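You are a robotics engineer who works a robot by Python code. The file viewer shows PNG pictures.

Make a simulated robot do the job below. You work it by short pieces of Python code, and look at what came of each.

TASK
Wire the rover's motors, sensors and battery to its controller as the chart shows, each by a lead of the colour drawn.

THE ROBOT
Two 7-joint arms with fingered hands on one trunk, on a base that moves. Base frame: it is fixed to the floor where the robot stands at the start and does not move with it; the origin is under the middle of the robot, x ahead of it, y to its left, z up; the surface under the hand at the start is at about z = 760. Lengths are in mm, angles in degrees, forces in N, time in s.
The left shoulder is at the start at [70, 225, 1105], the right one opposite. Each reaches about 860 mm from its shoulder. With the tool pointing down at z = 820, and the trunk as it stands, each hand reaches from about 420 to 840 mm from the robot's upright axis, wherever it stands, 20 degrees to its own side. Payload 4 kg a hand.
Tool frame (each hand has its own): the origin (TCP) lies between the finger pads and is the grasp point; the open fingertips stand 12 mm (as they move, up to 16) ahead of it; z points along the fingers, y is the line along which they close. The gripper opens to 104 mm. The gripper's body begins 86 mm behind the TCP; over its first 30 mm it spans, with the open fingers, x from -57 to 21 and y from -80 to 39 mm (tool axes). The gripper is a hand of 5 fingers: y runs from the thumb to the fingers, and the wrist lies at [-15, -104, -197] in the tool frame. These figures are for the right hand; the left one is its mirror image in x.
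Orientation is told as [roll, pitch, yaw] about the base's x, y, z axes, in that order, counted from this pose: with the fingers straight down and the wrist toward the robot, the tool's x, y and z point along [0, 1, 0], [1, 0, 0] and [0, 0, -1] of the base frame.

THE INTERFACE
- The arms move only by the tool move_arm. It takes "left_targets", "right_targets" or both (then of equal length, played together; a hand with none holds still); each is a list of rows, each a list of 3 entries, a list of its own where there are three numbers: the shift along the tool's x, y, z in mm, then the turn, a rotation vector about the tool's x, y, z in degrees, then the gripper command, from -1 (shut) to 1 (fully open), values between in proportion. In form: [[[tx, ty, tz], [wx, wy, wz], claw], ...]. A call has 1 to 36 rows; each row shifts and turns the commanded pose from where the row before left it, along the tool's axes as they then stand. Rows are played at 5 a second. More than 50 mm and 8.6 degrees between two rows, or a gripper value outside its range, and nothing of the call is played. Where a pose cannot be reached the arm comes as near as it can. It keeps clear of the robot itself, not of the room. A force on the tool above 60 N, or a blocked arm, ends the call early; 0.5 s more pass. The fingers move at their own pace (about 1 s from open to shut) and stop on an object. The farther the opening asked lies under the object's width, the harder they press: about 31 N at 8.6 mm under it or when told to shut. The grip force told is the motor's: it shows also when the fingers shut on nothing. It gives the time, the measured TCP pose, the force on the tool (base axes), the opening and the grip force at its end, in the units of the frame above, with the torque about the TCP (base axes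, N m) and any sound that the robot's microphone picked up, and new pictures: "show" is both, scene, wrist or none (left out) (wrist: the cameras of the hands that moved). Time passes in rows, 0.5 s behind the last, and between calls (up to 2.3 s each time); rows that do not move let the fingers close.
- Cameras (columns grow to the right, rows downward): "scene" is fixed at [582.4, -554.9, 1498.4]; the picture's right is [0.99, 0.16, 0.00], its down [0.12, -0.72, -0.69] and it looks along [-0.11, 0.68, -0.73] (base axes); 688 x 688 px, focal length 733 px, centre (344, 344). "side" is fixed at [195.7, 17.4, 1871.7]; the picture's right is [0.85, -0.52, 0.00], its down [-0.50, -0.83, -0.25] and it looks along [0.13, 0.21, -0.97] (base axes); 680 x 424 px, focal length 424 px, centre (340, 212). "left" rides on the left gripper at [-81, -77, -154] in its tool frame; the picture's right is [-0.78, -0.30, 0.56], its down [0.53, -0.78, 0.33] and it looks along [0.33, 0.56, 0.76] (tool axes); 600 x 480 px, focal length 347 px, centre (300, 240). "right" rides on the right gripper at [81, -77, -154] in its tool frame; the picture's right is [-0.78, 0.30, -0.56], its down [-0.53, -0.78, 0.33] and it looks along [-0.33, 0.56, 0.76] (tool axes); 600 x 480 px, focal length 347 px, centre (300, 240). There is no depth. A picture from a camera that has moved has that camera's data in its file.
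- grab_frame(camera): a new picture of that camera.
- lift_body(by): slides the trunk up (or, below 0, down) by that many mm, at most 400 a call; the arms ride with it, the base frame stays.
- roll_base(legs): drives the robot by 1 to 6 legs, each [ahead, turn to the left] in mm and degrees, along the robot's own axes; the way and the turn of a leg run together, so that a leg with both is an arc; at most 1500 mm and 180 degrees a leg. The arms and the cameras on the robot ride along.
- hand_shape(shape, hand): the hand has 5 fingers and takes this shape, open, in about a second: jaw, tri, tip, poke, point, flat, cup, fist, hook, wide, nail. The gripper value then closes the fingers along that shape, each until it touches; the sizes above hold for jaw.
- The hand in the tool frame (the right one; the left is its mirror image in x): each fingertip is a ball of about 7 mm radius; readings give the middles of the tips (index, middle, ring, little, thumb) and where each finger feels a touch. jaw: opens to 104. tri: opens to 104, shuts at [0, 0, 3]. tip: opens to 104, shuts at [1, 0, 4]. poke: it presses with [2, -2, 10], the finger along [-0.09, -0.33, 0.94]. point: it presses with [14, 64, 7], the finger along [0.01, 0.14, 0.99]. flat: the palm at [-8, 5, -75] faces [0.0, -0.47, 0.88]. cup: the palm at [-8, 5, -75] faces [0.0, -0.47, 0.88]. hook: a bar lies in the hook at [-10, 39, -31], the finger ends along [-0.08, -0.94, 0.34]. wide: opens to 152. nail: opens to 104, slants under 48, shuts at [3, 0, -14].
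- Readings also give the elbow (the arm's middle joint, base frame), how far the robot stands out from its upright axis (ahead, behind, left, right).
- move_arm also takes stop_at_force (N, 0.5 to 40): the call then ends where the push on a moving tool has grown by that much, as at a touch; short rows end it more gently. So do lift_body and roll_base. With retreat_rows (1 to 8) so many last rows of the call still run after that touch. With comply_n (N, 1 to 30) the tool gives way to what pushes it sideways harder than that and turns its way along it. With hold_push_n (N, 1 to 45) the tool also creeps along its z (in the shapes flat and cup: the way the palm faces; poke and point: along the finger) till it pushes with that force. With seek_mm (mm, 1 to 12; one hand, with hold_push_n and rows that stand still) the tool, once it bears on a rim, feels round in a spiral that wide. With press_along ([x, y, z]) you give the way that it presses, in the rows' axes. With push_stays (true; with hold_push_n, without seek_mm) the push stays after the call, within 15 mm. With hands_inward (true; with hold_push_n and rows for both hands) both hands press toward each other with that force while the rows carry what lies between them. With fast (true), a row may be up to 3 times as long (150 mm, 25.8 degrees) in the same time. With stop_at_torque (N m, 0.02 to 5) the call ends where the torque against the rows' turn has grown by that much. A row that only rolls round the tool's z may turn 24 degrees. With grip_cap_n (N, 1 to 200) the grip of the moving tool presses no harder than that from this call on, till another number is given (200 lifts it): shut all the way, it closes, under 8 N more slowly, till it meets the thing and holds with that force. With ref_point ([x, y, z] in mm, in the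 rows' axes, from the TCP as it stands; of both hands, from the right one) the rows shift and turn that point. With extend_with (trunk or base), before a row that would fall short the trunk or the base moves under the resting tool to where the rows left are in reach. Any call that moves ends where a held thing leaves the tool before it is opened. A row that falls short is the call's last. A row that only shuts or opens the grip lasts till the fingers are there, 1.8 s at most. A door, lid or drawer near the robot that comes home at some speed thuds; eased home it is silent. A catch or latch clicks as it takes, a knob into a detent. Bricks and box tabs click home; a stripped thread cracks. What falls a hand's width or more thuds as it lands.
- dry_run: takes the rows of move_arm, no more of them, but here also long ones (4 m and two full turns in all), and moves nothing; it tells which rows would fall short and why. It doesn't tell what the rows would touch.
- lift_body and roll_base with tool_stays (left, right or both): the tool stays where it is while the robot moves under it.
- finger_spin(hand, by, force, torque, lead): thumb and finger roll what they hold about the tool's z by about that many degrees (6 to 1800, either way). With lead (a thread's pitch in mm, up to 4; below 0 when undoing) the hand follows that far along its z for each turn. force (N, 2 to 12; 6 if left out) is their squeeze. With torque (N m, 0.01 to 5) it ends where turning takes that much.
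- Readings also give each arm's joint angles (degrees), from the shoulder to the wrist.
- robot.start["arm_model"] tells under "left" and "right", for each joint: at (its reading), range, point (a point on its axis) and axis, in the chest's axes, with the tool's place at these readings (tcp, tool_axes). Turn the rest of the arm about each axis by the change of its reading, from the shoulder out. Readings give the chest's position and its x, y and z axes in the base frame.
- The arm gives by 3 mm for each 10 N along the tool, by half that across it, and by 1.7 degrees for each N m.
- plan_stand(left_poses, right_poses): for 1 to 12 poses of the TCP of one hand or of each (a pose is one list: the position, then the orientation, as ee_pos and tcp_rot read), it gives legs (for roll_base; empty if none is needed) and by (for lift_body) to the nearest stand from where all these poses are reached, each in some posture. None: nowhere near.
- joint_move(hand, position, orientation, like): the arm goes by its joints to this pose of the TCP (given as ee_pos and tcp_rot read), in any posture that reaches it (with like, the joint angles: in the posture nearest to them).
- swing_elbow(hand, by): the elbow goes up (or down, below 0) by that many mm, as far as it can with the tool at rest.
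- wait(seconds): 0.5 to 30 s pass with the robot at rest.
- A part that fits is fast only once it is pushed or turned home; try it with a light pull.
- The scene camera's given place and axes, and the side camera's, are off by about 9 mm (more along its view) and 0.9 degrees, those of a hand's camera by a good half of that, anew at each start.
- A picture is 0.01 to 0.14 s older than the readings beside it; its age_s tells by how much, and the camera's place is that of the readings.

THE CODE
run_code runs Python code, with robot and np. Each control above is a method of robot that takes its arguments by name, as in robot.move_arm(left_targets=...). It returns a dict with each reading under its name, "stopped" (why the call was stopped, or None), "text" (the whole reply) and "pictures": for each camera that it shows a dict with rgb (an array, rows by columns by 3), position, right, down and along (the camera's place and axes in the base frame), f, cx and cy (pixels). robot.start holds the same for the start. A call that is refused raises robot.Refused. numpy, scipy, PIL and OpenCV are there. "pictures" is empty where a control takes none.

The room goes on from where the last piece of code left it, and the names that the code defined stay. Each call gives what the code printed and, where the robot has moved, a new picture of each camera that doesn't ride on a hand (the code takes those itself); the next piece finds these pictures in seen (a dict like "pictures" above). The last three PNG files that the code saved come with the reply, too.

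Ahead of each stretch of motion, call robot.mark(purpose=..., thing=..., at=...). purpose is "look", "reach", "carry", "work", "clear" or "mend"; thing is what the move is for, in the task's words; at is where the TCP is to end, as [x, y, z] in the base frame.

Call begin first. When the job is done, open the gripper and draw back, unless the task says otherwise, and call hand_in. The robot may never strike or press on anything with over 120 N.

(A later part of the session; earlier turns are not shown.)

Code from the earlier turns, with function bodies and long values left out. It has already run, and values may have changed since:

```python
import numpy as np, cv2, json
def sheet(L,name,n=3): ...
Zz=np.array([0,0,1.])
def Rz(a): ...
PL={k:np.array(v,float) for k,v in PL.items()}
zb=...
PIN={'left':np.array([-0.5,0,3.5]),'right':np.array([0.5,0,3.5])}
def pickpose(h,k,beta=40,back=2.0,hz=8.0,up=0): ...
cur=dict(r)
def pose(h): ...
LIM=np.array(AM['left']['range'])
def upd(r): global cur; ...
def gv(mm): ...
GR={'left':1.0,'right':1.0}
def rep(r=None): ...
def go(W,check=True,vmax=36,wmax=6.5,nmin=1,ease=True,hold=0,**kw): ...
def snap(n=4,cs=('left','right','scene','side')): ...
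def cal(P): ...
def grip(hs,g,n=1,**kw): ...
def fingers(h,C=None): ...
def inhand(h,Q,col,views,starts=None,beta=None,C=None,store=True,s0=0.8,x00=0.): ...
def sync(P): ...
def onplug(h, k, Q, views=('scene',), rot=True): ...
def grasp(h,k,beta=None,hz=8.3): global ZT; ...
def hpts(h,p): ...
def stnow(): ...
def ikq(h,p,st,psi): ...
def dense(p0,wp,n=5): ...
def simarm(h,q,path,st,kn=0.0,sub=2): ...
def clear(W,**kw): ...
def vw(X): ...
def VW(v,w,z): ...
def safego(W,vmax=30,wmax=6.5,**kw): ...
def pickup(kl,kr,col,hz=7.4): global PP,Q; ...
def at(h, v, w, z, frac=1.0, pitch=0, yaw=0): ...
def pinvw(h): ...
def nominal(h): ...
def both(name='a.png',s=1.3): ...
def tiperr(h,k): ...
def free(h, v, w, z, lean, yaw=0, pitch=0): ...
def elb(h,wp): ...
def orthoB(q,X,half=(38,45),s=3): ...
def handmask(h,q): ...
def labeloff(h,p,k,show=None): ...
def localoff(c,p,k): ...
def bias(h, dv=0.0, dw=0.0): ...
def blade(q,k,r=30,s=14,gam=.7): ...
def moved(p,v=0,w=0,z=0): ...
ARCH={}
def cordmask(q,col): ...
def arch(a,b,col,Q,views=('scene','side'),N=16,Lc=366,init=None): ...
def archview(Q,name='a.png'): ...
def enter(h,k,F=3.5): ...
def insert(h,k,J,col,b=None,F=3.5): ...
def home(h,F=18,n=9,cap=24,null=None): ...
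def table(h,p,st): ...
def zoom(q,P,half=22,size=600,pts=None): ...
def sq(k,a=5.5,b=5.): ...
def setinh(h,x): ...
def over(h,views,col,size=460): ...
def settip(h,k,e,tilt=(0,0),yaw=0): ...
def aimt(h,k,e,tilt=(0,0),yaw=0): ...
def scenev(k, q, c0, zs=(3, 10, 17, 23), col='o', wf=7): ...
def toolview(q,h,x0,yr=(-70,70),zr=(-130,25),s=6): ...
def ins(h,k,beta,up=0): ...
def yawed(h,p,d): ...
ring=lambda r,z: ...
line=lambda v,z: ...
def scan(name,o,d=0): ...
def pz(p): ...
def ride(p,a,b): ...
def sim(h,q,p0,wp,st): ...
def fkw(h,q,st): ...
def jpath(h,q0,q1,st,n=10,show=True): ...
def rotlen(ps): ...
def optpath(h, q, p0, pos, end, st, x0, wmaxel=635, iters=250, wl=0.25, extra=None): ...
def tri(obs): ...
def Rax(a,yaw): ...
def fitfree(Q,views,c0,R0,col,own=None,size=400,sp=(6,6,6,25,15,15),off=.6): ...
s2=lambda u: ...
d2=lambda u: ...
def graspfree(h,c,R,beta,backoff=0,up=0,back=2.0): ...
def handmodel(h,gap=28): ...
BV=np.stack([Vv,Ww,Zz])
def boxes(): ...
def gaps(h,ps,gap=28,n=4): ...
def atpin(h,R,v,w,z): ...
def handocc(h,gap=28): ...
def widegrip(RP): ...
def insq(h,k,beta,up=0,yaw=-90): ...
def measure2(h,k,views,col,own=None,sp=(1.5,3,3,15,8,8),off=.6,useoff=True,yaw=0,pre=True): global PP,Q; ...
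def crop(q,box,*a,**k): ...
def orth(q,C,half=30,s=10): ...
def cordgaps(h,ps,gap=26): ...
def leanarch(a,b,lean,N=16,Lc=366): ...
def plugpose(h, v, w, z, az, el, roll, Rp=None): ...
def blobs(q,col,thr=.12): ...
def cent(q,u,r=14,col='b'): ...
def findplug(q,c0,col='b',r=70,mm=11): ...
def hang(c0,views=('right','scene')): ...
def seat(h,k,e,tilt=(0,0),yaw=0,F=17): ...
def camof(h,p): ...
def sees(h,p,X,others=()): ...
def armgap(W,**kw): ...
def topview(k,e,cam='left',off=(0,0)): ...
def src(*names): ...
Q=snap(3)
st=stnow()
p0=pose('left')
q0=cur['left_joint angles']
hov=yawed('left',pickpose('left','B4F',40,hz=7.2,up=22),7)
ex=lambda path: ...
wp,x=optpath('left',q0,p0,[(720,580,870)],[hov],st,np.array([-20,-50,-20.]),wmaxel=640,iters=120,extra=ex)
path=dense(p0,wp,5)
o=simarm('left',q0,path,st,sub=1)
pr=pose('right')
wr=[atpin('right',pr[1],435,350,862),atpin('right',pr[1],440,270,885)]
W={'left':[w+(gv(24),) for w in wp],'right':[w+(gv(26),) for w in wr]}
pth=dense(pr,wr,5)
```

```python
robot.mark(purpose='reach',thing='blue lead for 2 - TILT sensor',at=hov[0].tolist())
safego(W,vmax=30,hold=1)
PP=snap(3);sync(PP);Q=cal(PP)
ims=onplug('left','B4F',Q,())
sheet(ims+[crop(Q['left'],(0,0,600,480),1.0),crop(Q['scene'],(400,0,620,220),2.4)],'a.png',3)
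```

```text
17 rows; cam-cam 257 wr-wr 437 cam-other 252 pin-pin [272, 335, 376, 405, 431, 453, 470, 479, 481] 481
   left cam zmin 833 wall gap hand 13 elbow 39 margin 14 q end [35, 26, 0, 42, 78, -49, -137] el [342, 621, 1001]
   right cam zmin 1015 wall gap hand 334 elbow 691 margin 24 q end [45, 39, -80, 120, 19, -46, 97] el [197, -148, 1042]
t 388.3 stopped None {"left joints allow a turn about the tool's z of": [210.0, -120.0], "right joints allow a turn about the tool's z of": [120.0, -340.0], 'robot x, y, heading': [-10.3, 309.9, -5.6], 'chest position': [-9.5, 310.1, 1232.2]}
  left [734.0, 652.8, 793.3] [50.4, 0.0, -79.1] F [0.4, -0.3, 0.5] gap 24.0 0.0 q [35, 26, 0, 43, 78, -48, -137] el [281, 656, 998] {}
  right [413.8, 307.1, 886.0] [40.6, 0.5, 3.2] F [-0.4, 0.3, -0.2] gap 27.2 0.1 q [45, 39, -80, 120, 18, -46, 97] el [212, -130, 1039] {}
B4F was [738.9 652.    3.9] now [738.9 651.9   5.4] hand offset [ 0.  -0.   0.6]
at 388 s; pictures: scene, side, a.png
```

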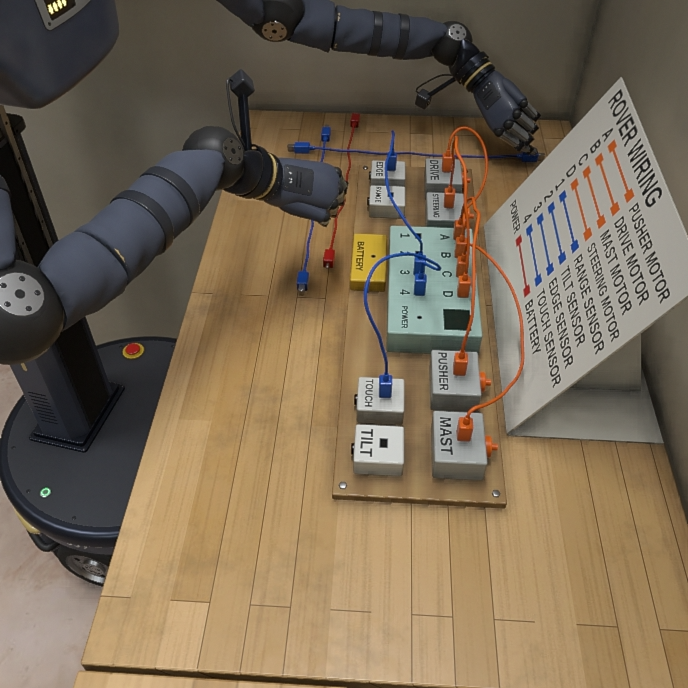

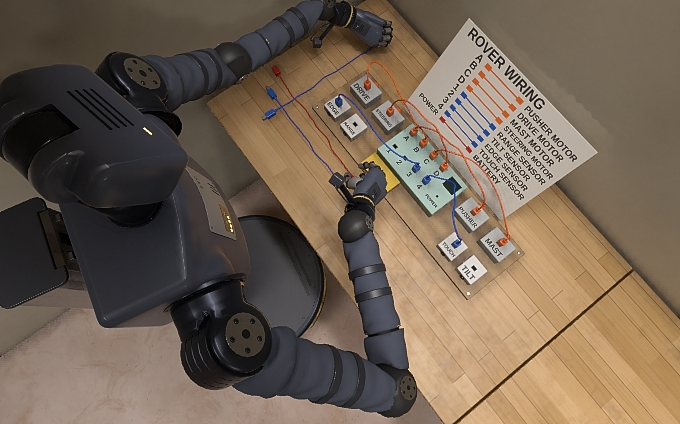

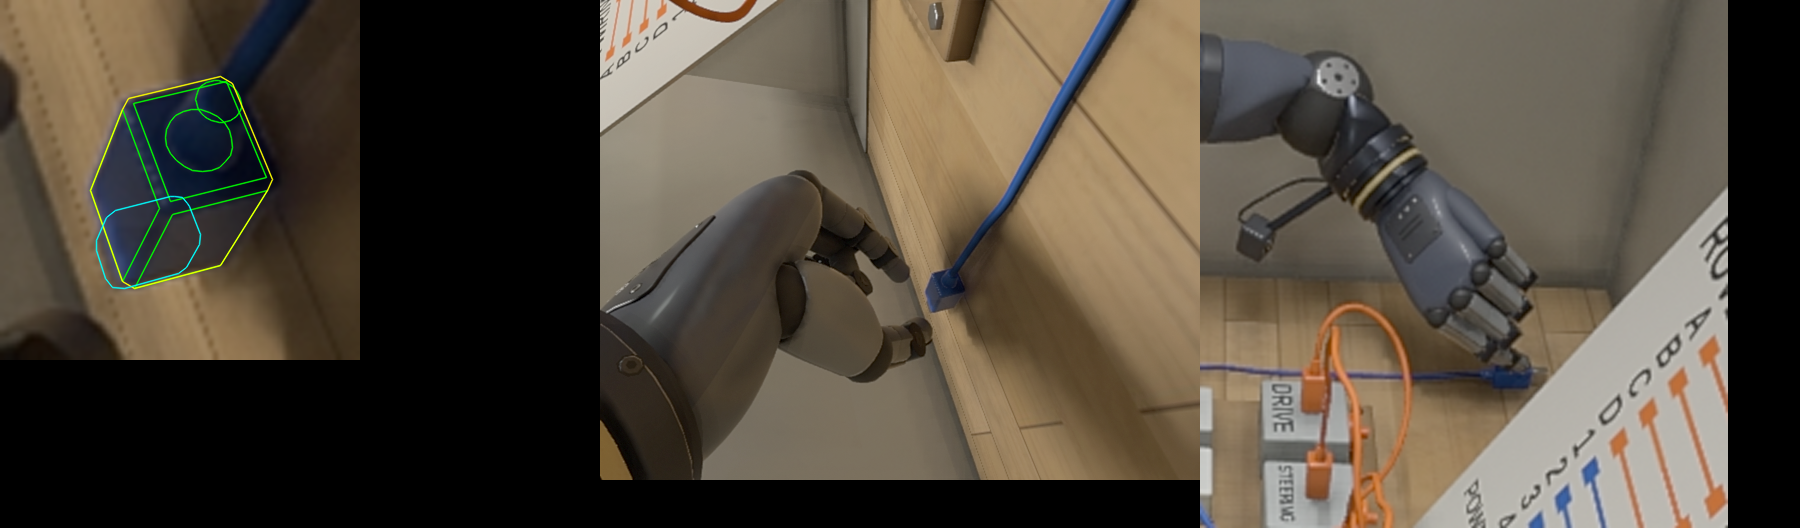

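```python
gp=yawed('left',grasp('left','B4F',40,7.2),5.0)
print({k:vw(v) for k,v in hpts('left',gp).items()})
robot.mark(purpose='reach',thing='blue lead for 2 - TILT sensor',at=gp[0].tolist())
go({'left':[gp]},vmax=9,stop_at_force=5)
grip(['left'],-1.0,grip_cap_n=13)
PP=snap(2);sync(PP);Q=cal(PP)
sheet(inhand('left',Q,'b',['left'],beta=40)+[crop(Q['left'],(200,180,420,400),2.2),crop(Q['scene'],(470,90,570,190),4.8)],'a.png',3)
# lifting path
st=stnow();q0=cur['left_joint angles'];gp=pose('left')
wp=[moved(gp,-6,0,45)]+[plugpose('left',*a) for a in[(712,540,935,0,0,-14),(610,490,1055,-5,0,-50),(508,455,1135,-14,0,-73),(500,440,1190,-14,0,-76),(510,400,1218,-13,-3,-80),(530,350,1235,-10,-10,-83)]]
o=simarm('left',q0,dense(gp,wp,2),st,sub=2)
for x in o: print(x[0].round().astype(int).tolist(),vw(x[1]),round(x[2]))
print(cordgaps('left',dense(gp,wp,4)))
print(clear({'left':wp},vmax=30),armgap({'left':wp},vmax=30))
```

```text
{'cam': [608, 646, 812], 'wr': [642, 671, 910], 'pin': [794, 580, 770], 'lit': [792, 566, 829], 'heel': [736, 585, 877], 'kn': [738, 540, 820]}
t 389.6 stopped None {"left joints allow a turn about the tool's z of": [210.0, -190.0], 'robot x, y, heading': [-10.3, 309.9, -5.6], 'chest position': [-9.5, 310.0, 1232.2]}
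  left [735.2, 650.6, 772.3] [49.9, 0.0, -79.7] F [0.3, -0.2, -0.1] gap 24.0 0.0 q [38, 24, 0, 34, 80, -48, -144] el [294, 646, 1005] {}
  right [413.8, 307.1, 886.0] [40.6, 0.5, 3.2] F [-0.1, -0.3, -0.6] gap 27.2 0.0 q [45, 39, -80, 120, 18, -46, 97] el [212, -130, 1039] {}
t 390.9 stopped None {"left joints allow a turn about the tool's z of": [210.0, -190.0], 'robot x, y, heading': [-10.3, 309.9, -5.6], 'chest position': [-9.6, 310.0, 1232.2]}
  left [735.3, 650.6, 772.1] [49.9, 0.0, -79.6] F [-0.9, -0.6, 1.1] gap 11.5 12.7 q [38, 24, 0, 34, 80, -48, -145] el [292, 645, 1005] {'left_mean force': [0.2, -0.12, 0.08], 'left_touch': [[-1.0, 5.5, 4.4], None, None, None, [-0.1, -10.1, 2.0]]}
  right [413.7, 307.1, 886.0] [40.6, 0.5, 3.2] F [1.0, -0.6, -0.3] gap 27.2 0.1 q [45, 39, -80, 120, 18, -46, 97] el [212, -130, 1039] {'right_mean force': [-0.1, 0.03, 0.07]}
left ['left'] cost 0.120 [-0.2, 0.6, 0.8, 1.5, 0.6, -2.5, 0.9] sd [0.7, 0.4, 0.3, 2.2, 1.3, 2.2, 0.4] tip [763.4, 659.2, 767.3]
[35, 26, -1, 43, 78, -49, -137] [340, 623, 999] 35
[32, 28, -1, 50, 76, -50, -130] [330, 634, 996] 42
[24, 31, 2, 70, 79, -55, -117] [292, 660, 982] 54
[18, 33, 6, 84, 83, -59, -108] [266, 677, 977] 56
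[10, 30, 15, 95, 96, -61, -100] [232, 672, 959] 49
[5, 25, 22, 105, 106, -61, -92] [200, 651, 938] 39
[0, 21, 26, 114, 113, -60, -85] [173, 636, 927] 30
[-4, 16, 28, 122, 120, -58, -78] [144, 614, 917] 22
[-3, 17, 28, 126, 118, -54, -73] [152, 620, 919] 18
[-1, 19, 26, 129, 116, -50, -67] [162, 627, 922] 15
[0, 20, 22, 131, 111, -44, -61] [173, 630, 925] 13
[2, 22, 17, 133, 103, -37, -53] [186, 635, 929] 11
[5, 25, 9, 135, 88, -29, -37] [205, 648, 938] 9
[11, 22, 4, 136, 67, -31, -18] [229, 627, 937] 8
{'C-MAST': 325, 's4-TOUCH': 374, 'B-DRIVE': 72, 'A-PUSHER': 248, 'D-STEERING': 168, 's3-EDGE': 154}
24 rows; cam-cam 241 wr-wr 428 cam-other 310 pin-pin [482, 446, 390, 352, 327, 311, 349, 368] 371
   left cam zmin 825 wall gap hand -1 elbow -4 margin 8 q end [11, 21, 4, 136, 68, -32, -19] el [229, 622, 935]
False [319, 331, 342, 342, 329, 317, 309, 307, 303, 299, 296, 293, 291, 287, 275, 261, 251, 250, 250, 246, 236, 214, 200, 192]
at 391 s; pictures: scene, side, a.png
```

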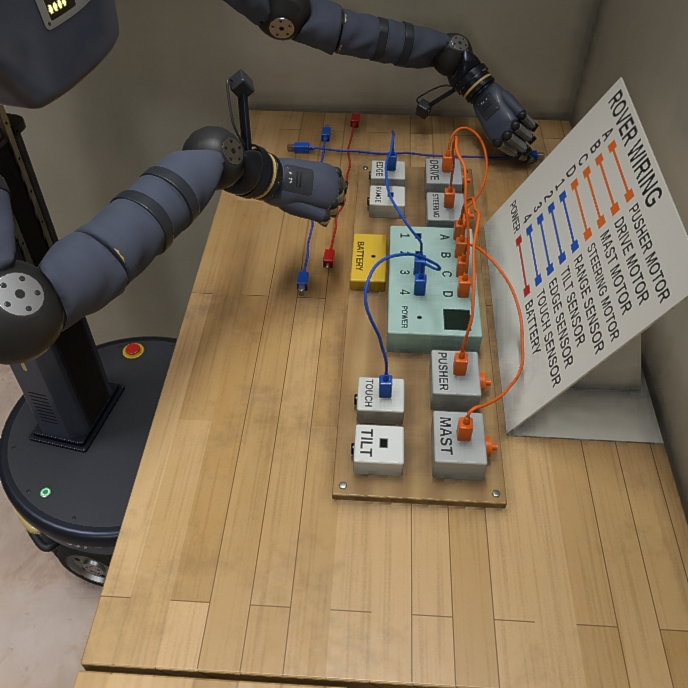

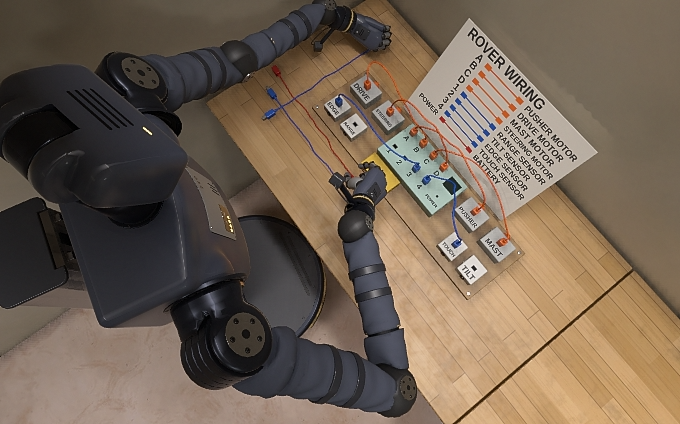

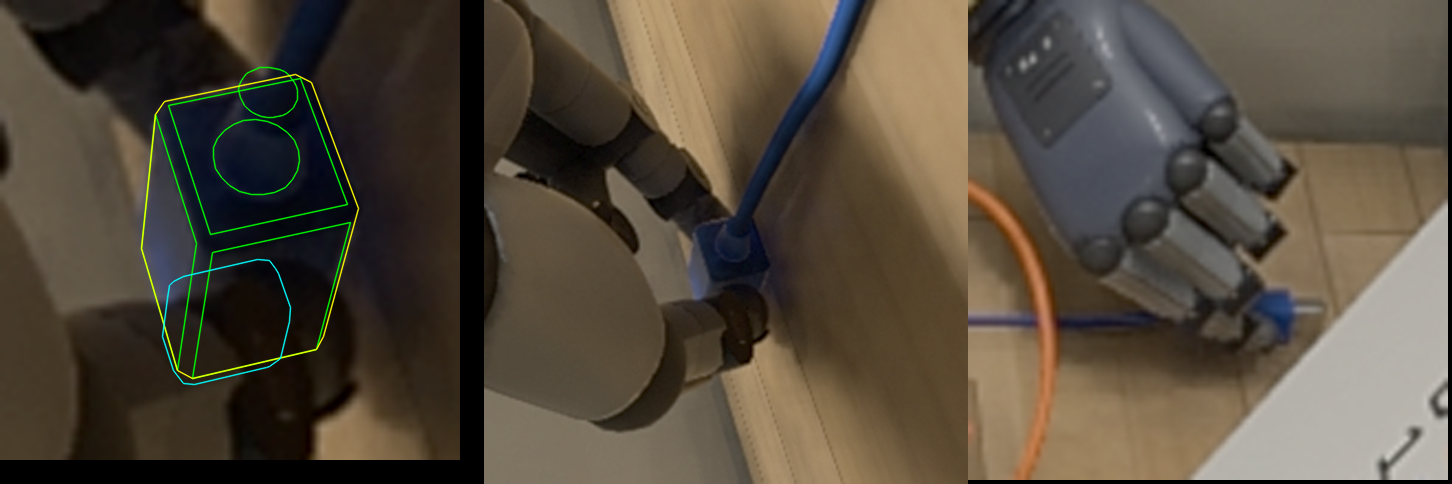

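```python
for last in [[(520,405,1225,-12,-3,-80),(548,362,1255,-8,-10,-83)],[(520,405,1225,-8,-3,-80),(545,362,1255,0,-12,-83)]]:
    wp=[moved(gp,-8,-3,45)]+[plugpose('left',*a) for a in[(712,508,935,0,0,-14),(610,468,1055,-5,0,-50),(508,445,1135,-14,0,-73),(505,435,1190,-14,0,-76)]+last]
    o=simarm('left',q0,dense(gp,wp,2),st,sub=2)
    for x in o: print(x[0].round().astype(int).tolist(),vw(x[1]),round(x[2]))
    print(cordgaps('left',dense(gp,wp,4)))
    print(clear({'left':wp},vmax=30),armgap({'left':wp},vmax=30))
```

```text
[34, 26, -1, 43, 78, -49, -137] [338, 623, 998] 35
[32, 28, -2, 51, 76, -50, -129] [328, 634, 994] 43
[23, 30, 1, 72, 77, -54, -115] [291, 654, 978] 53
[18, 31, 4, 87, 79, -57, -104] [268, 665, 971] 54
[11, 29, 13, 97, 93, -59, -98] [233, 662, 954] 47
[5, 23, 20, 107, 103, -58, -91] [201, 641, 934] 37
[0, 19, 24, 115, 111, -59, -84] [173, 629, 924] 29
[-4, 15, 27, 123, 118, -58, -78] [145, 609, 915] 21
[-2, 16, 26, 126, 117, -54, -72] [155, 616, 918] 18
[0, 18, 25, 128, 115, -50, -66] [168, 624, 922] 16
[2, 20, 21, 130, 109, -44, -60] [181, 629, 926] 14
[4, 22, 17, 132, 102, -37, -51] [197, 637, 932] 12
[9, 27, 10, 134, 85, -29, -33] [222, 653, 945] 10
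[15, 23, 5, 134, 64, -33, -13] [253, 627, 946] 10
{'C-MAST': 295, 's4-TOUCH': 346, 'B-DRIVE': 51, 'A-PUSHER': 220, 'D-STEERING': 140, 's3-EDGE': 136}
24 rows; cam-cam 257 wr-wr 444 cam-other 307 pin-pin [481, 436, 373, 335, 314, 302, 346, 386] 397
   left cam zmin 826 wall gap hand 13 elbow 8 margin 10 q end [15, 22, 6, 134, 64, -34, -14] el [253, 621, 944]
True [319, 331, 339, 331, 314, 298, 286, 282, 280, 277, 276, 275, 275, 273, 263, 249, 242, 243, 247, 249, 238, 222, 213, 208]
[34, 26, -1, 43, 78, -49, -137] [338, 623, 998] 35
[32, 28, -2, 51, 76, -50, -129] [328, 634, 994] 43
[23, 30, 1, 72, 77, -54, -115] [291, 654, 978] 53
[18, 31, 4, 87, 79, -57, -104] [268, 665, 971] 54
[11, 29, 13, 97, 93, -59, -98] [233, 662, 954] 47
[5, 23, 20, 107, 103, -58, -91] [201, 641, 934] 37
[0, 19, 24, 115, 111, -59, -84] [173, 629, 924] 29
[-4, 15, 27, 123, 118, -58, -78] [145, 609, 915] 21
[-2, 16, 26, 126, 117, -54, -72] [155, 616, 918] 18
[0, 18, 25, 128, 115, -50, -66] [168, 624, 922] 16
[1, 20, 21, 132, 107, -42, -59] [176, 628, 924] 12
[3, 22, 16, 135, 95, -33, -48] [188, 639, 930] 9
[8, 23, 9, 138, 66, -30, -20] [215, 634, 935] 6
[15, 12, 6, 140, 45, -43, -7] [248, 569, 928] 4
{'C-MAST': 295, 's4-TOUCH': 346, 'B-DRIVE': 51, 'A-PUSHER': 220, 'D-STEERING': 140, 's3-EDGE': 136}
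24 rows; cam-cam 240 wr-wr 424 cam-other 307 pin-pin [481, 436, 373, 335, 314, 302, 346, 386] 396
   left cam zmin 826 wall gap hand 13 elbow 8 margin 4 q end [16, 12, 6, 140, 45, -43, -7] el [248, 566, 927]
True [319, 331, 339, 331, 314, 298, 286, 282, 280, 277, 276, 275, 275, 273, 263, 250, 242, 243, 247, 249, 228, 208, 196, 191]
at 391 s; pictures: scene, side
```

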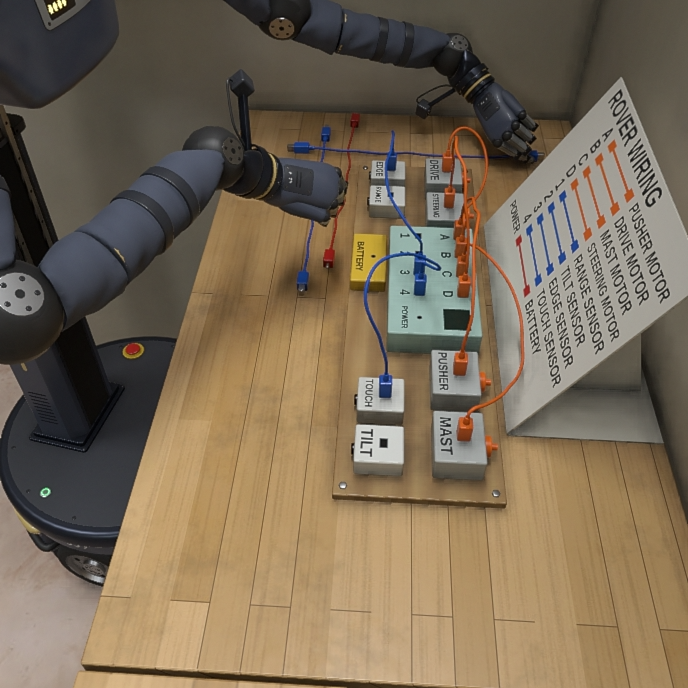

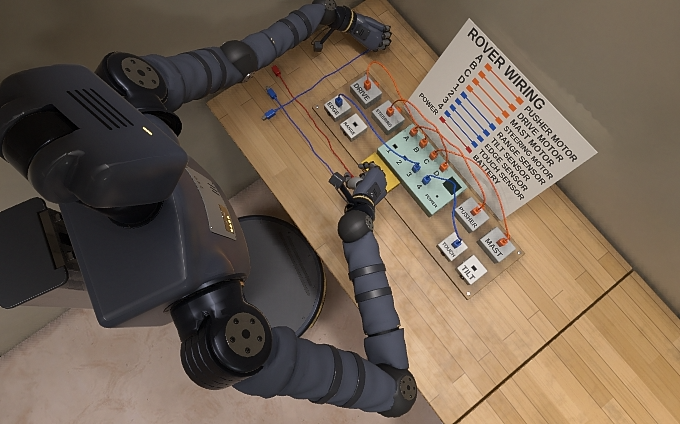

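```python
wp=[moved(gp,-8,-3,45)]+[plugpose('left',*a) for a in[(712,497,945,0,0,-14),(610,462,1055,-5,0,-50),(512,445,1135,-14,0,-73)]]
wp2=[plugpose('left',*a) for a in[(505,435,1190,-14,0,-76),(520,405,1225,-12,-3,-80),(548,362,1255,-8,-10,-83)]]
print(cordgaps('left',dense(gp,wp,4)))
robot.mark(purpose='carry',thing='blue lead for 2 - TILT sensor',at=wp2[-1][0].tolist())
safego({'left':wp},vmax=30)
Q1=snap(1,('scene','side','right'))
sheet([crop(Q1['scene'],(200,0,500,300),2.2),crop(Q1['right'],(0,0,600,480),1.1)],'a.png',2)
```

```text
{'C-MAST': 288, 's4-TOUCH': 339, 'B-DRIVE': 48, 'A-PUSHER': 214, 'D-STEERING': 135, 's3-EDGE': 132}
19 rows; cam-cam 323 wr-wr 517 cam-other 311 pin-pin [481, 456, 417, 376, 348, 327, 313, 306, 309, 315] 315
   left cam zmin 825 wall gap hand 13 elbow 10 margin 22 q end [-3, 15, 27, 122, 118, -58, -77] el [149, 607, 915]
t 395.2 stopped None {"left joints allow a turn about the tool's z of": [160.0, -40.0], 'robot x, y, heading': [-10.3, 309.9, -5.6], 'chest position': [-9.6, 309.9, 1232.3]}
  left [465.0, 495.3, 1138.4] [49.7, -72.8, -98.0] F [-0.5, -0.5, -1.1] gap 11.4 13.2 q [-3, 15, 27, 123, 117, -58, -76] el [94, 617, 912] {'left_touch': [[-1.0, 6.7, 4.2], None, None, None, [0.0, -9.6, 2.5]]}
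  right [413.7, 307.0, 886.1] [40.6, 0.5, 3.2] F [0.7, 0.7, 0.1] gap 27.2 0.0 q [45, 39, -80, 120, 18, -46, 97] el [212, -130, 1039] {}
at 395 s; pictures: scene, side, a.png
```

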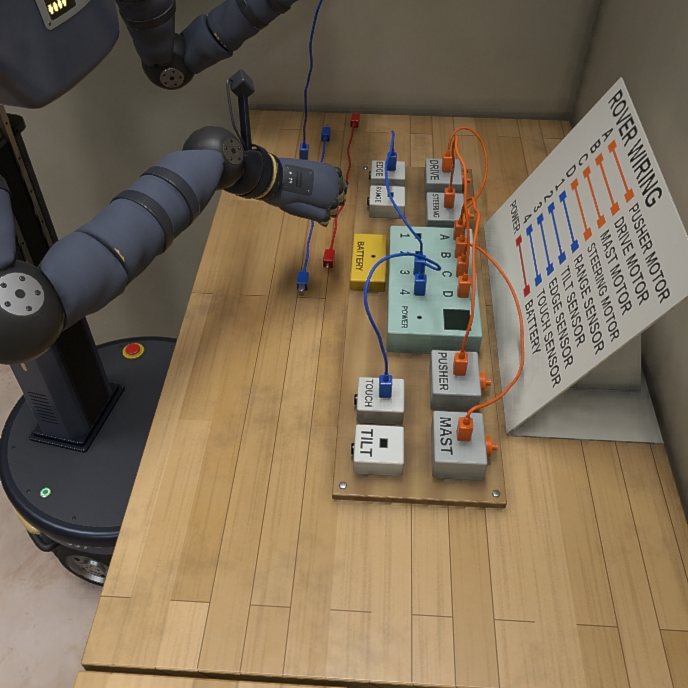

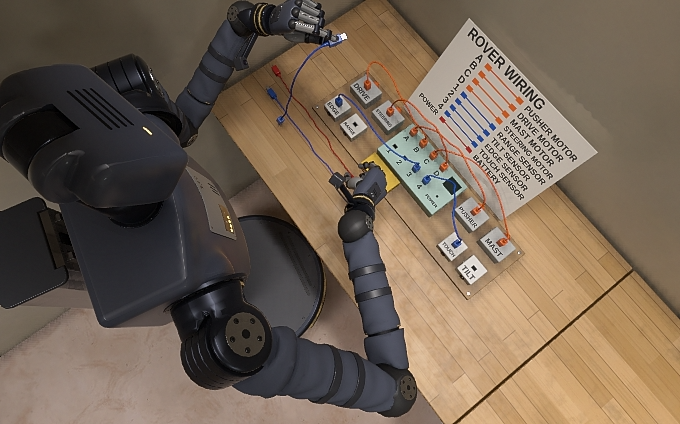

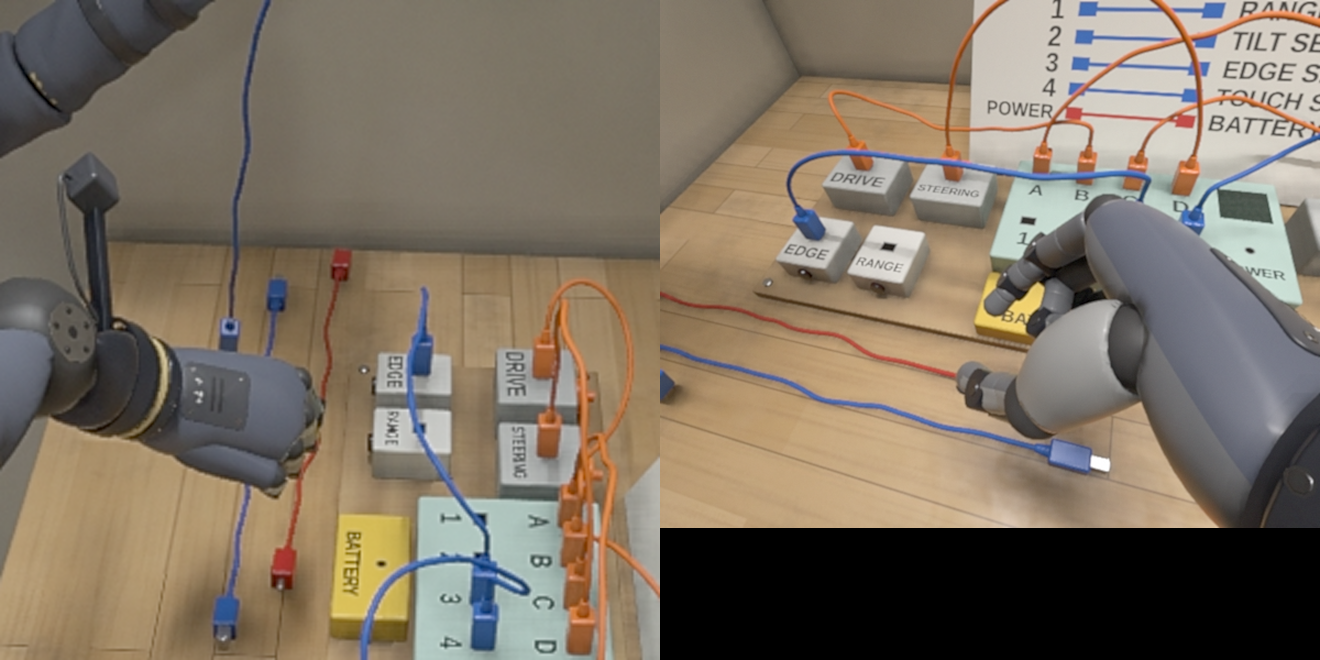

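```python
safego({'left':wp2},vmax=13,hold=8)
Q1=cal(snap(1,('scene','side','right')))
sheet([crop(Q1['scene'],(200,0,500,300),2.2),crop(Q1['right'],(0,0,600,480),1.1)],'a.png',2)
c0=VW(474,368,889)
for i in range(3):
    try: print(hang(c0))
    except Exception as e: print(e)
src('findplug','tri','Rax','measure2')
```

```text
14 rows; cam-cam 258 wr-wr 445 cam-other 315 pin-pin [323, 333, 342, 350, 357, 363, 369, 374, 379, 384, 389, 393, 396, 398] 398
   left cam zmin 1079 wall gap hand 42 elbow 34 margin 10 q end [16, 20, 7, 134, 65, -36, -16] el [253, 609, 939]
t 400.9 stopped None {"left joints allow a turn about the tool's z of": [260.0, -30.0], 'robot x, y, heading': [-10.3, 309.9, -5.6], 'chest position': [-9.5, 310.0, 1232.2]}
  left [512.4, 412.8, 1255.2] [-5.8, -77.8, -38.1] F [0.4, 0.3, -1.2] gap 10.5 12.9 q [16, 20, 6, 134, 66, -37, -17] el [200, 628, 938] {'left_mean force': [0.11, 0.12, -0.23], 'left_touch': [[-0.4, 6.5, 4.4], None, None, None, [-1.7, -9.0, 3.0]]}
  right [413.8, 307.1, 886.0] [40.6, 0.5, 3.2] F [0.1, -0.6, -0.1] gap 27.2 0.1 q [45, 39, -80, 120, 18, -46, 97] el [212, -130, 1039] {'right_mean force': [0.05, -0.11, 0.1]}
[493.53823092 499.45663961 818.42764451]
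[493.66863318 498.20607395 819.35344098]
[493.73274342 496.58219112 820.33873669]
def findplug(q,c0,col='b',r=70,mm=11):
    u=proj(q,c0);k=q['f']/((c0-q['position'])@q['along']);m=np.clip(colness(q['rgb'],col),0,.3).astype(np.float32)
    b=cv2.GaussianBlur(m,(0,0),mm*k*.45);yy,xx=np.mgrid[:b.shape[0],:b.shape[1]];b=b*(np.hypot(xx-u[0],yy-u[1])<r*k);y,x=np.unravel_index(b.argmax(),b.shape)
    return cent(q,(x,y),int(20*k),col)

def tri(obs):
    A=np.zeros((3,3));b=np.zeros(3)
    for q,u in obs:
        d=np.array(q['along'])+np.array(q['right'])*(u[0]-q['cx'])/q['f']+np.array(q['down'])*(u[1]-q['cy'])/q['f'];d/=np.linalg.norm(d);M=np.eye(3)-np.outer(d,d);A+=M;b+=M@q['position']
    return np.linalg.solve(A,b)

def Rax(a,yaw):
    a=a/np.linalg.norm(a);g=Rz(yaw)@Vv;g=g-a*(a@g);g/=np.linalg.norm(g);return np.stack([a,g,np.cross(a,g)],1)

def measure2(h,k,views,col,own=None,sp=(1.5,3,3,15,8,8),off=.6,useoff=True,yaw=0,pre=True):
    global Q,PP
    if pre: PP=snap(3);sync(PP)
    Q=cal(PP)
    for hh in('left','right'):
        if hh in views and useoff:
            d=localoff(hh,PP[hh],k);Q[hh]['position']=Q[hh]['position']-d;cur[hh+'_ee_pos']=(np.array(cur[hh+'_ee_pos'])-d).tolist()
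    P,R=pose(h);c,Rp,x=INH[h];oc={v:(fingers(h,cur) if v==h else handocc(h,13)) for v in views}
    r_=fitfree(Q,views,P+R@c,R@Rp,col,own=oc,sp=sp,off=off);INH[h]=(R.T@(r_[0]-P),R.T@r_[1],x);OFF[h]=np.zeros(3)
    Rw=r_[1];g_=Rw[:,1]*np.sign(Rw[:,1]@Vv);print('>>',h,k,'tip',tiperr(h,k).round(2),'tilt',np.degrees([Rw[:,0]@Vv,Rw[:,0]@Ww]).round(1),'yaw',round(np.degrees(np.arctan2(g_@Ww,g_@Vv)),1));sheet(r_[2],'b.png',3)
at 402 s; pictures: scene, side, a.png
```

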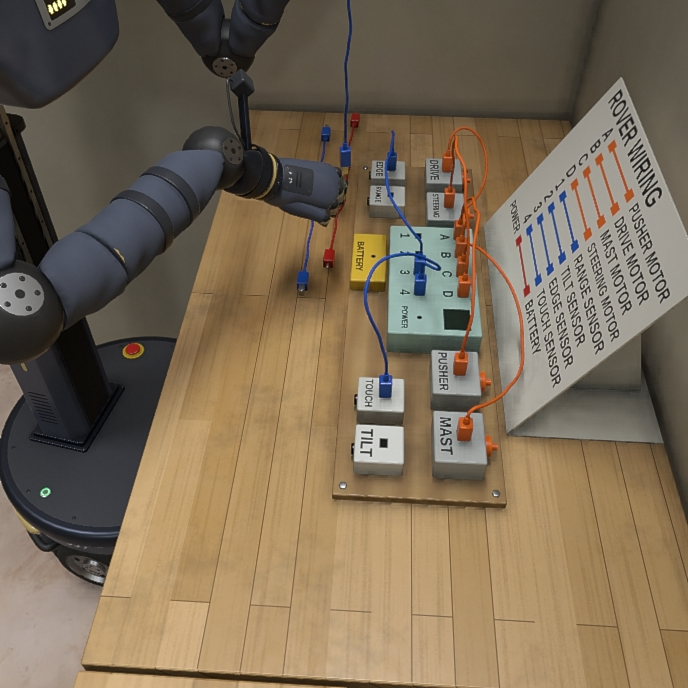

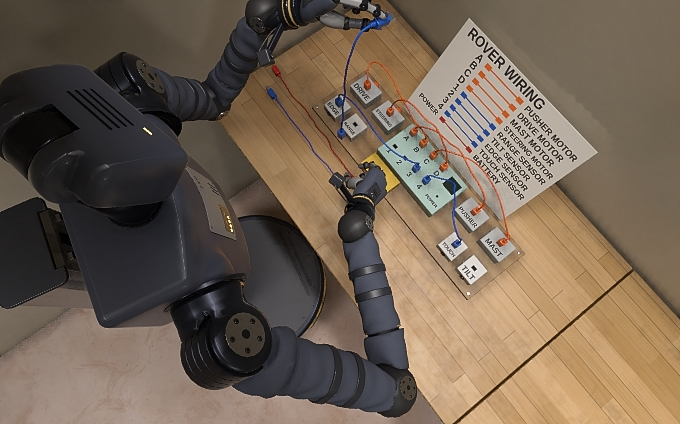

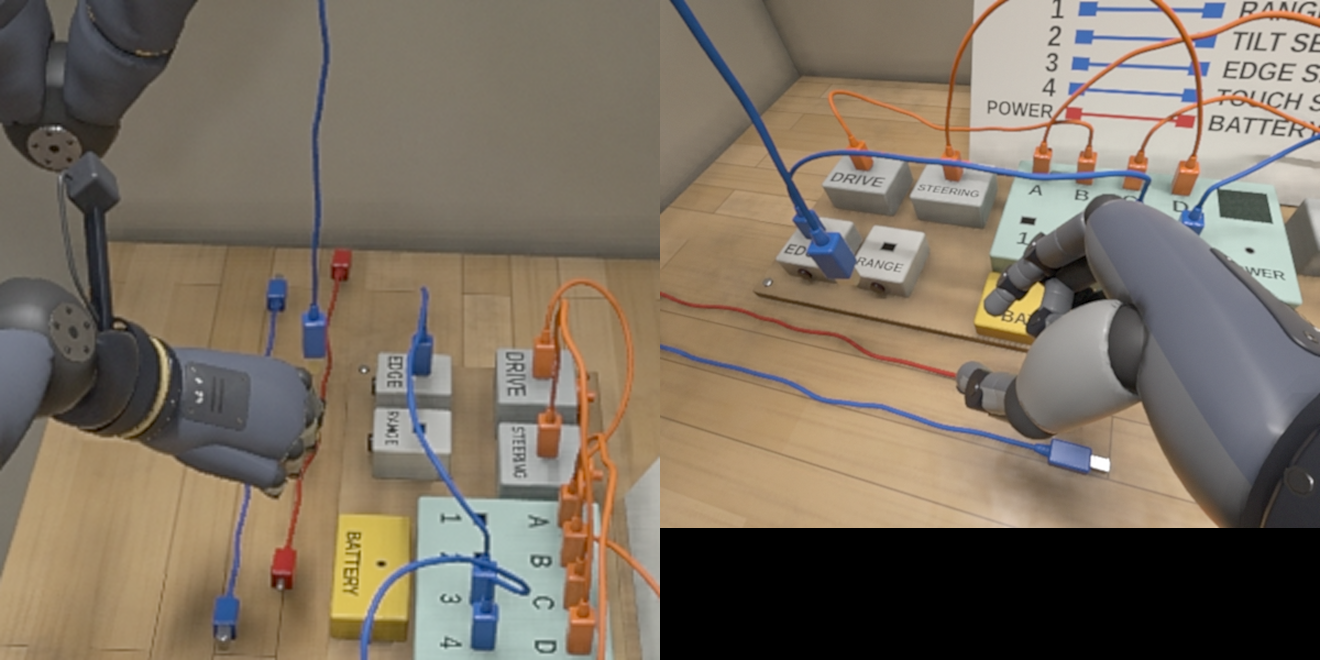

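```python
for i in range(2):
    PP=snap(2,('right','scene','side'));sync(PP);Q=cal(PP)
    c0=tri([(Q['right'],(156,233)),(Q['scene'],(344,154))]);print(vw(c0))
    r_=fitfree(Q,['right','scene'],c0,Rax(-Zz,0),'b');c,R=r_[:2]
    print(BV@c,(BV@R).round(2).tolist())
sheet(r_[2],'a.png',3)
```

```text
[470, 373, 888]
cost [1.246, 0.686] c [474.  377.6 889. ] axis [ 0.05  0.11 -0.99] pinch [0.99 0.11 0.07] tip [475.5 380.4 863.2] sd [0.6 0.4 0.5 0.9 0.7 0.6] off [-0.3  0.6]
[474.04833125 377.57321774 889.0293691 ] [[0.05, 0.99, 0.12], [0.11, 0.11, -0.99], [-0.99, 0.07, -0.1]]
[470, 373, 888]
cost [1.166, 0.684] c [473.8 377.  889.7] axis [ 0.05  0.1  -0.99] pinch [0.99 0.11 0.06] tip [475.2 379.6 863.9] sd [0.6 0.4 0.5 1.  0.8 0.6] off [-0.1  0.8]
[473.77846807 376.95686398 889.74265561] [[0.05, 0.99, 0.11], [0.1, 0.11, -0.99], [-0.99, 0.06, -0.09]]
at 403 s; pictures: a.png
```

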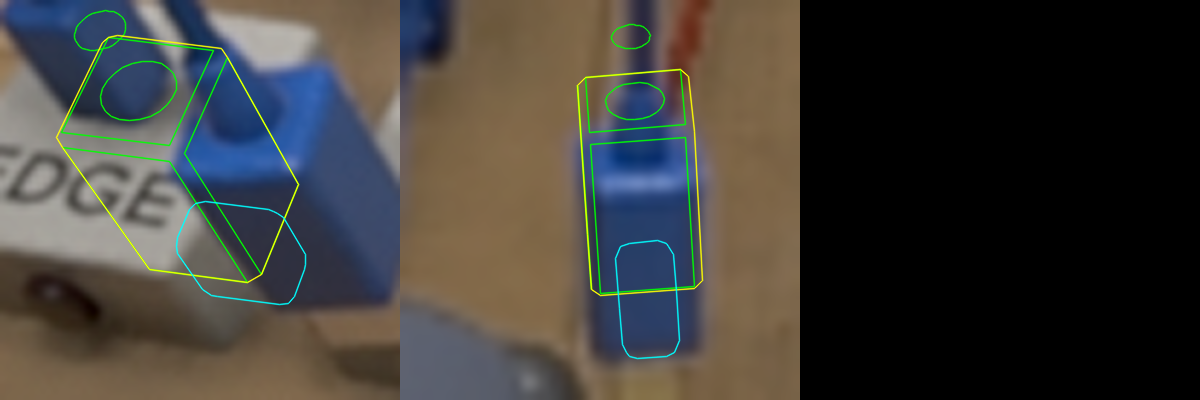

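```python
PP=snap(2,('right','scene','side'));sync(PP);Q=cal(PP)
ur=cent(Q['right'],(172,238),16,'b');us=cent(Q['scene'],(344,158),12,'b');print(ur,us)
c0=tri([(Q['right'],ur),(Q['scene'],us)]);print(vw(c0))
r_=fitfree(Q,['right','scene'],c0,Rax(-Zz,0),'b');c,R=r_[:2]
print(BV@c,(BV@R).round(2).tolist())
sheet(r_[2]+[crop(Q['right'],(110,170,230,290),3.3)],'a.png',3)
```

```text
[171.77614561 229.12476576] [346.82192668 155.6099731 ]
[474, 363, 890]
cost [0.171, 0.247] c [473.6 362.2 887.8] axis [ 0.01 -0.04 -1.  ] pinch [0.97 0.23 0.  ] tip [473.9 361.1 861.8] sd [0.4 0.3 0.4 1.1 0.5 0.5] off [ 0.8 -0.2]
[473.55107517 362.23411139 887.82145733] [[0.01, 0.97, 0.23], [-0.04, 0.23, -0.97], [-1.0, 0.0, 0.05]]
at 403 s; pictures: a.png
```

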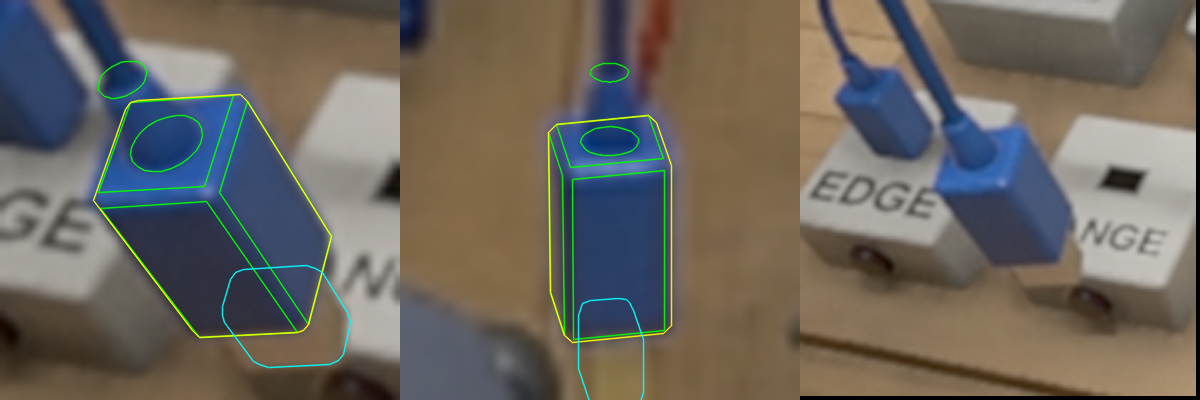

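```python
for i in range(3):
    PP=snap(2,('right','scene'));sync(PP);Q=cal(PP)
    r_=fitfree(Q,['right','scene'],c,R,'b');c,R=r_[:2]
g=graspfree('right',c,R,42,back=2.5);pre=(g[0]+R[:,2]*32,g[1])
path=dense(pose('right'),[pre,g],5);print(cordgaps('right',path),gaps('right',path))
print(clear({'right':[pre,g]},vmax=16),armgap({'right':[pre,g]},vmax=16))
```

```text
cost [0.166, 0.265] c [473.4 362.1 888.1] axis [ 0.02 -0.04 -1.  ] pinch [0.97 0.25 0.01] tip [474.  361.1 862.1] sd [0.4 0.3 0.2 1.2 0.5 0.5] off [ 0.8 -0.2]
cost [0.167, 0.272] c [473.6 362.3 887.8] axis [ 0.02 -0.04 -1.  ] pinch [0.97 0.24 0.01] tip [474.1 361.3 861.8] sd [0.3 0.3 0.2 1.2 0.5 0.5] off [ 0.6 -0.3]
cost [0.162, 0.255] c [473.8 362.5 887.5] axis [ 0.02 -0.04 -1.  ] pinch [0.97 0.23 0.01] tip [474.2 361.4 861.6] sd [0.4 0.3 0.3 1.1 0.5 0.5] off [ 0.6 -0.4]
{'C-MAST': 145, 's4-TOUCH': 117, 'B-DRIVE': 136, 'A-PUSHER': 112, 'D-STEERING': 91, 's3-EDGE': -2} [('ctl', 85), ('RANGE', 85), ('bat', 88), ('relief s3', 99)]
9 rows; cam-cam 199 wr-wr 369 cam-other 263 pin-pin [393, 385, 379, 375, 372, 371, 371, 372, 372] 372
   right cam zmin 1067 wall gap hand 405 elbow 756 margin 26 q end [58, 23, -89, 103, 36, -37, 82] el [283, -83, 1066]
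True [205, 198, 192, 185, 179, 171, 161, 154, 150]
at 403 s; pictures: scene, side
```

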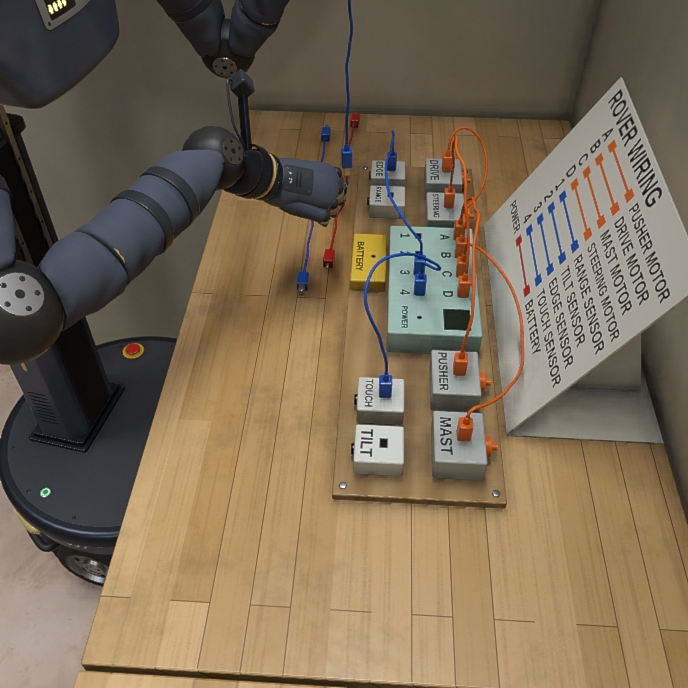

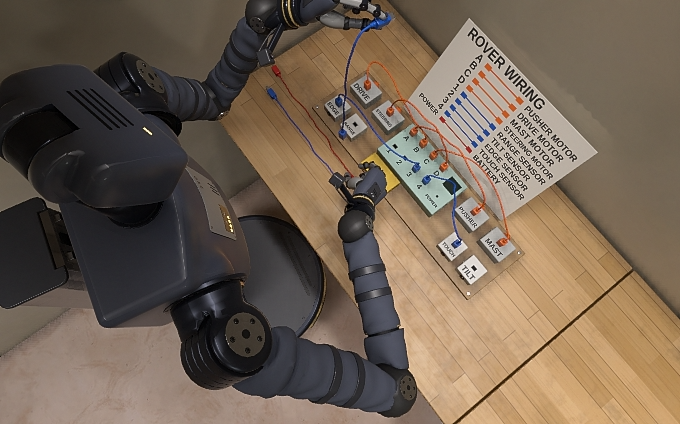

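```python
R7=Rz(-6)@R
g=graspfree('right',c,R7,42,back=2.5);pre=(g[0]+R7[:,2]*32,g[1])
path=dense(pose('right'),[pre,g],5);print(cordgaps('right',path))
robot.mark(purpose='reach',thing='other plug of the blue lead for 2 - TILT sensor',at=g[0].tolist())
safego({'right':[pre,g]},vmax=15,hold=1)
PP=snap(2,('right','scene'));sync(PP);Q=cal(PP)
r_=fitfree(Q,['right','scene'],c,R,'b',own={'right':fingers('right',cur),'scene':handocc('right',26)});c2,R2=r_[:2]
ft=np.array(cur['right_fingertips']);P_,R_=pose('right');mid=P_+R_@((ft[0]+ft[4])/2);print('pinch minus centre, plug axes',(R2.T@(mid-c2)).round(1))
sheet(r_[2]+[crop(Q['right'],(220,200,420,400),2)],'a.png',3)
```

```text
{'C-MAST': 153, 's4-TOUCH': 121, 'B-DRIVE': 145, 'A-PUSHER': 124, 'D-STEERING': 100, 's3-EDGE': 6}
9 rows; cam-cam 193 wr-wr 363 cam-other 257 pin-pin [393, 386, 380, 376, 373, 371, 371, 372, 372] 372
   right cam zmin 1067 wall gap hand 397 elbow 751 margin 26 q end [53, 22, -85, 106, 27, -44, 89] el [271, -78, 1045]
t 405.4 stopped None {"right joints allow a turn about the tool's z of": [130.0, -300.0], 'robot x, y, heading': [-10.3, 309.9, -5.6], 'chest position': [-8.7, 310.3, 1233.3]}
  left [512.4, 413.0, 1255.1] [-6.0, -77.8, -38.0] F [0.6, -0.2, 0.4] gap 10.5 13.0 q [16, 20, 6, 134, 66, -36, -17] el [197, 628, 940] {'left_touch': [[-0.7, 5.9, 4.2], None, None, None, [-0.6, -9.5, 3.1]]}
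  right [439.2, 403.4, 892.8] [39.6, -0.3, 12.8] F [0.0, 0.5, 0.5] gap 27.2 0.0 q [53, 22, -85, 106, 27, -44, 90] el [279, -52, 1046] {}
cost [0.289, 0.076] c [474.7 360.2 892.3] axis [ 0.06 -0.03 -1.  ] pinch [0.97 0.24 0.05] tip [476.2 359.5 866.4] sd [0.8 0.4 0.1 0.8 0.5 0.7] off [-0.  0.]
pinch minus centre, plug axes [ 1.7  1.2 -3.3]
at 406 s; pictures: scene, side, a.png
```

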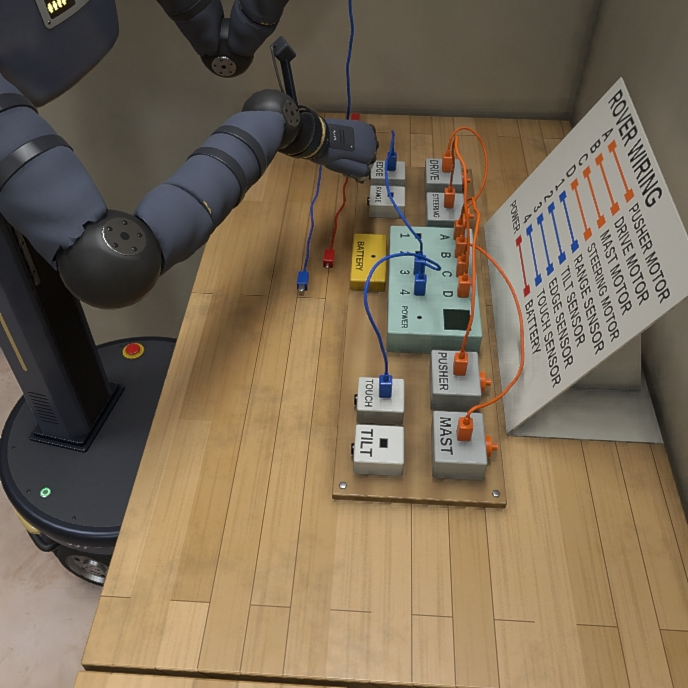

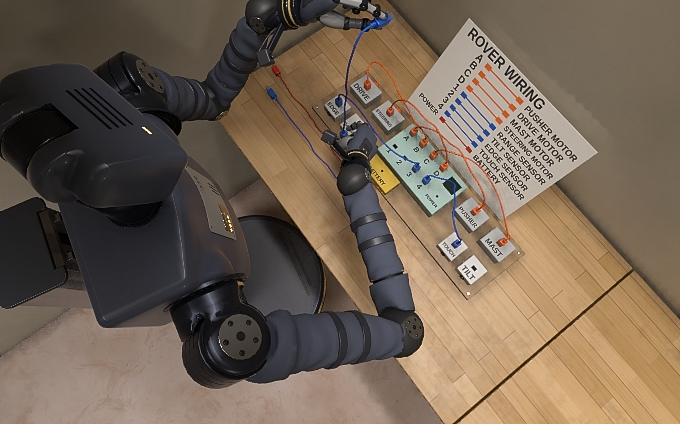

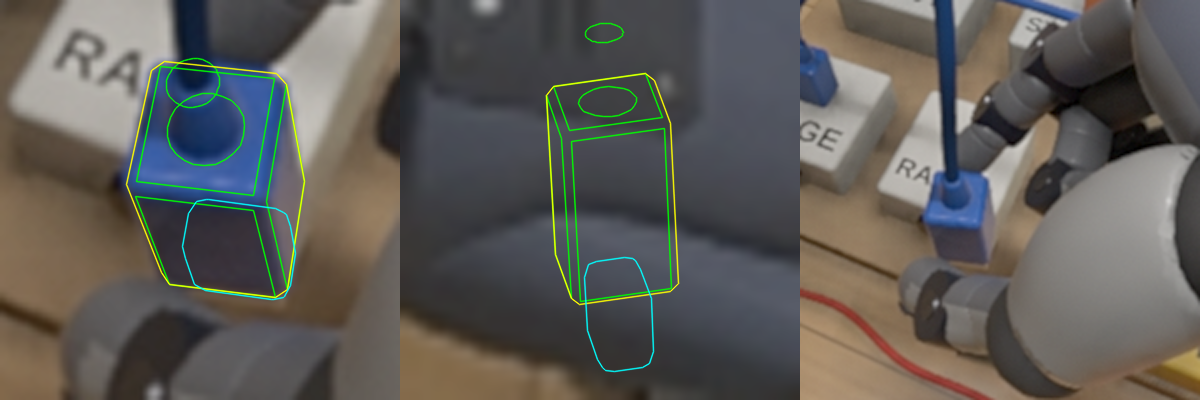

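```python
ray=c2-Q['right']['position'];c3=c2+ray*(887.9-c2[2])/ray[2];print(BV@c3,ft[[0,4]],PIN['right'])
pin=P_+R_@PIN['right'];print('PIN minus centre',(R2.T@(pin-c3)).round(1),'mid',(R2.T@(mid-c3)).round(1))
print(BV@P_,BV@g[0])
```

```text
[476.56033901 361.34000118 887.9       ] [[  0.1  19.7   4.6]
 [  0.5 -20.4   2.9]] [0.5 0.  3.5]
PIN minus centre [-3.  -0.3 -2.4] mid [-2.7 -0.6 -2.5]
[475.86140425 361.08554242 893.19      ] [474.04737565 359.98031889 892.42225688]
at 406 s; pictures: none, as the robot has not moved
```

```python
d=R_.T@(R2[:,2]*2.0)
r=upd(robot.move_arm(right_targets=[[d.tolist(),[0,0,0],gv(26)],[[0,0,0],[0,0,0],gv(26)],[[0,0,0],[0,0,0],-1.0]],grip_cap_n=13));GR['right']=-1.0;rep(r)
PP=snap(2);sync(PP);Q=cal(PP)
sheet(inhand('right',Q,'b',['right'],beta=42)+inhand('left',Q,'b',['left'],beta=40)+[crop(Q['right'],(220,200,420,400),2.3)],'a.png',3)
```

```text
t 407.7 stopped None {"right joints allow a turn about the tool's z of": [130.0, -300.0], 'robot x, y, heading': [-10.3, 309.9, -5.6], 'chest position': [-8.7, 310.1, 1233.3]}
  left [512.4, 412.8, 1255.2] [-5.8, -77.8, -38.0] F [-0.7, -1.1, 0.4] gap 10.5 13.0 q [16, 20, 6, 134, 66, -36, -17] el [198, 630, 942] {'left_mean force': [0.31, 0.06, -0.47], 'left_touch': [[0.1, 6.1, 4.0], None, None, None, [-0.1, -9.8, 3.3]]}
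  right [440.2, 402.2, 892.2] [39.6, -0.3, 12.7] F [0.1, -0.6, -0.6] gap 13.0 12.7 q [53, 22, -85, 106, 28, -43, 90] el [280, -48, 1047] {'right_mean force': [0.1, 0.02, -0.27], 'right_touch': [[1.2, 7.0, 3.1], None, None, None, [0.7, -8.4, 2.7]]}
right ['right'] cost 0.304 [0.2, -0.6, 1.2, -6.2, 1.0, 2.9, 0.7] sd [0.6, 0.3, 0.2, 1.2, 0.9, 1.5, 0.2] tip [441.7, 402.4, 863.2]
left ['left'] cost 0.348 [-0.4, 0.3, 2.1, 3.9, 4.7, -1.5, 0.8] sd [0.6, 0.3, 0.2, 1.4, 0.7, 1.1, 0.2] tip [540.4, 410.0, 1246.9]
at 408 s; pictures: scene, side, a.png
```

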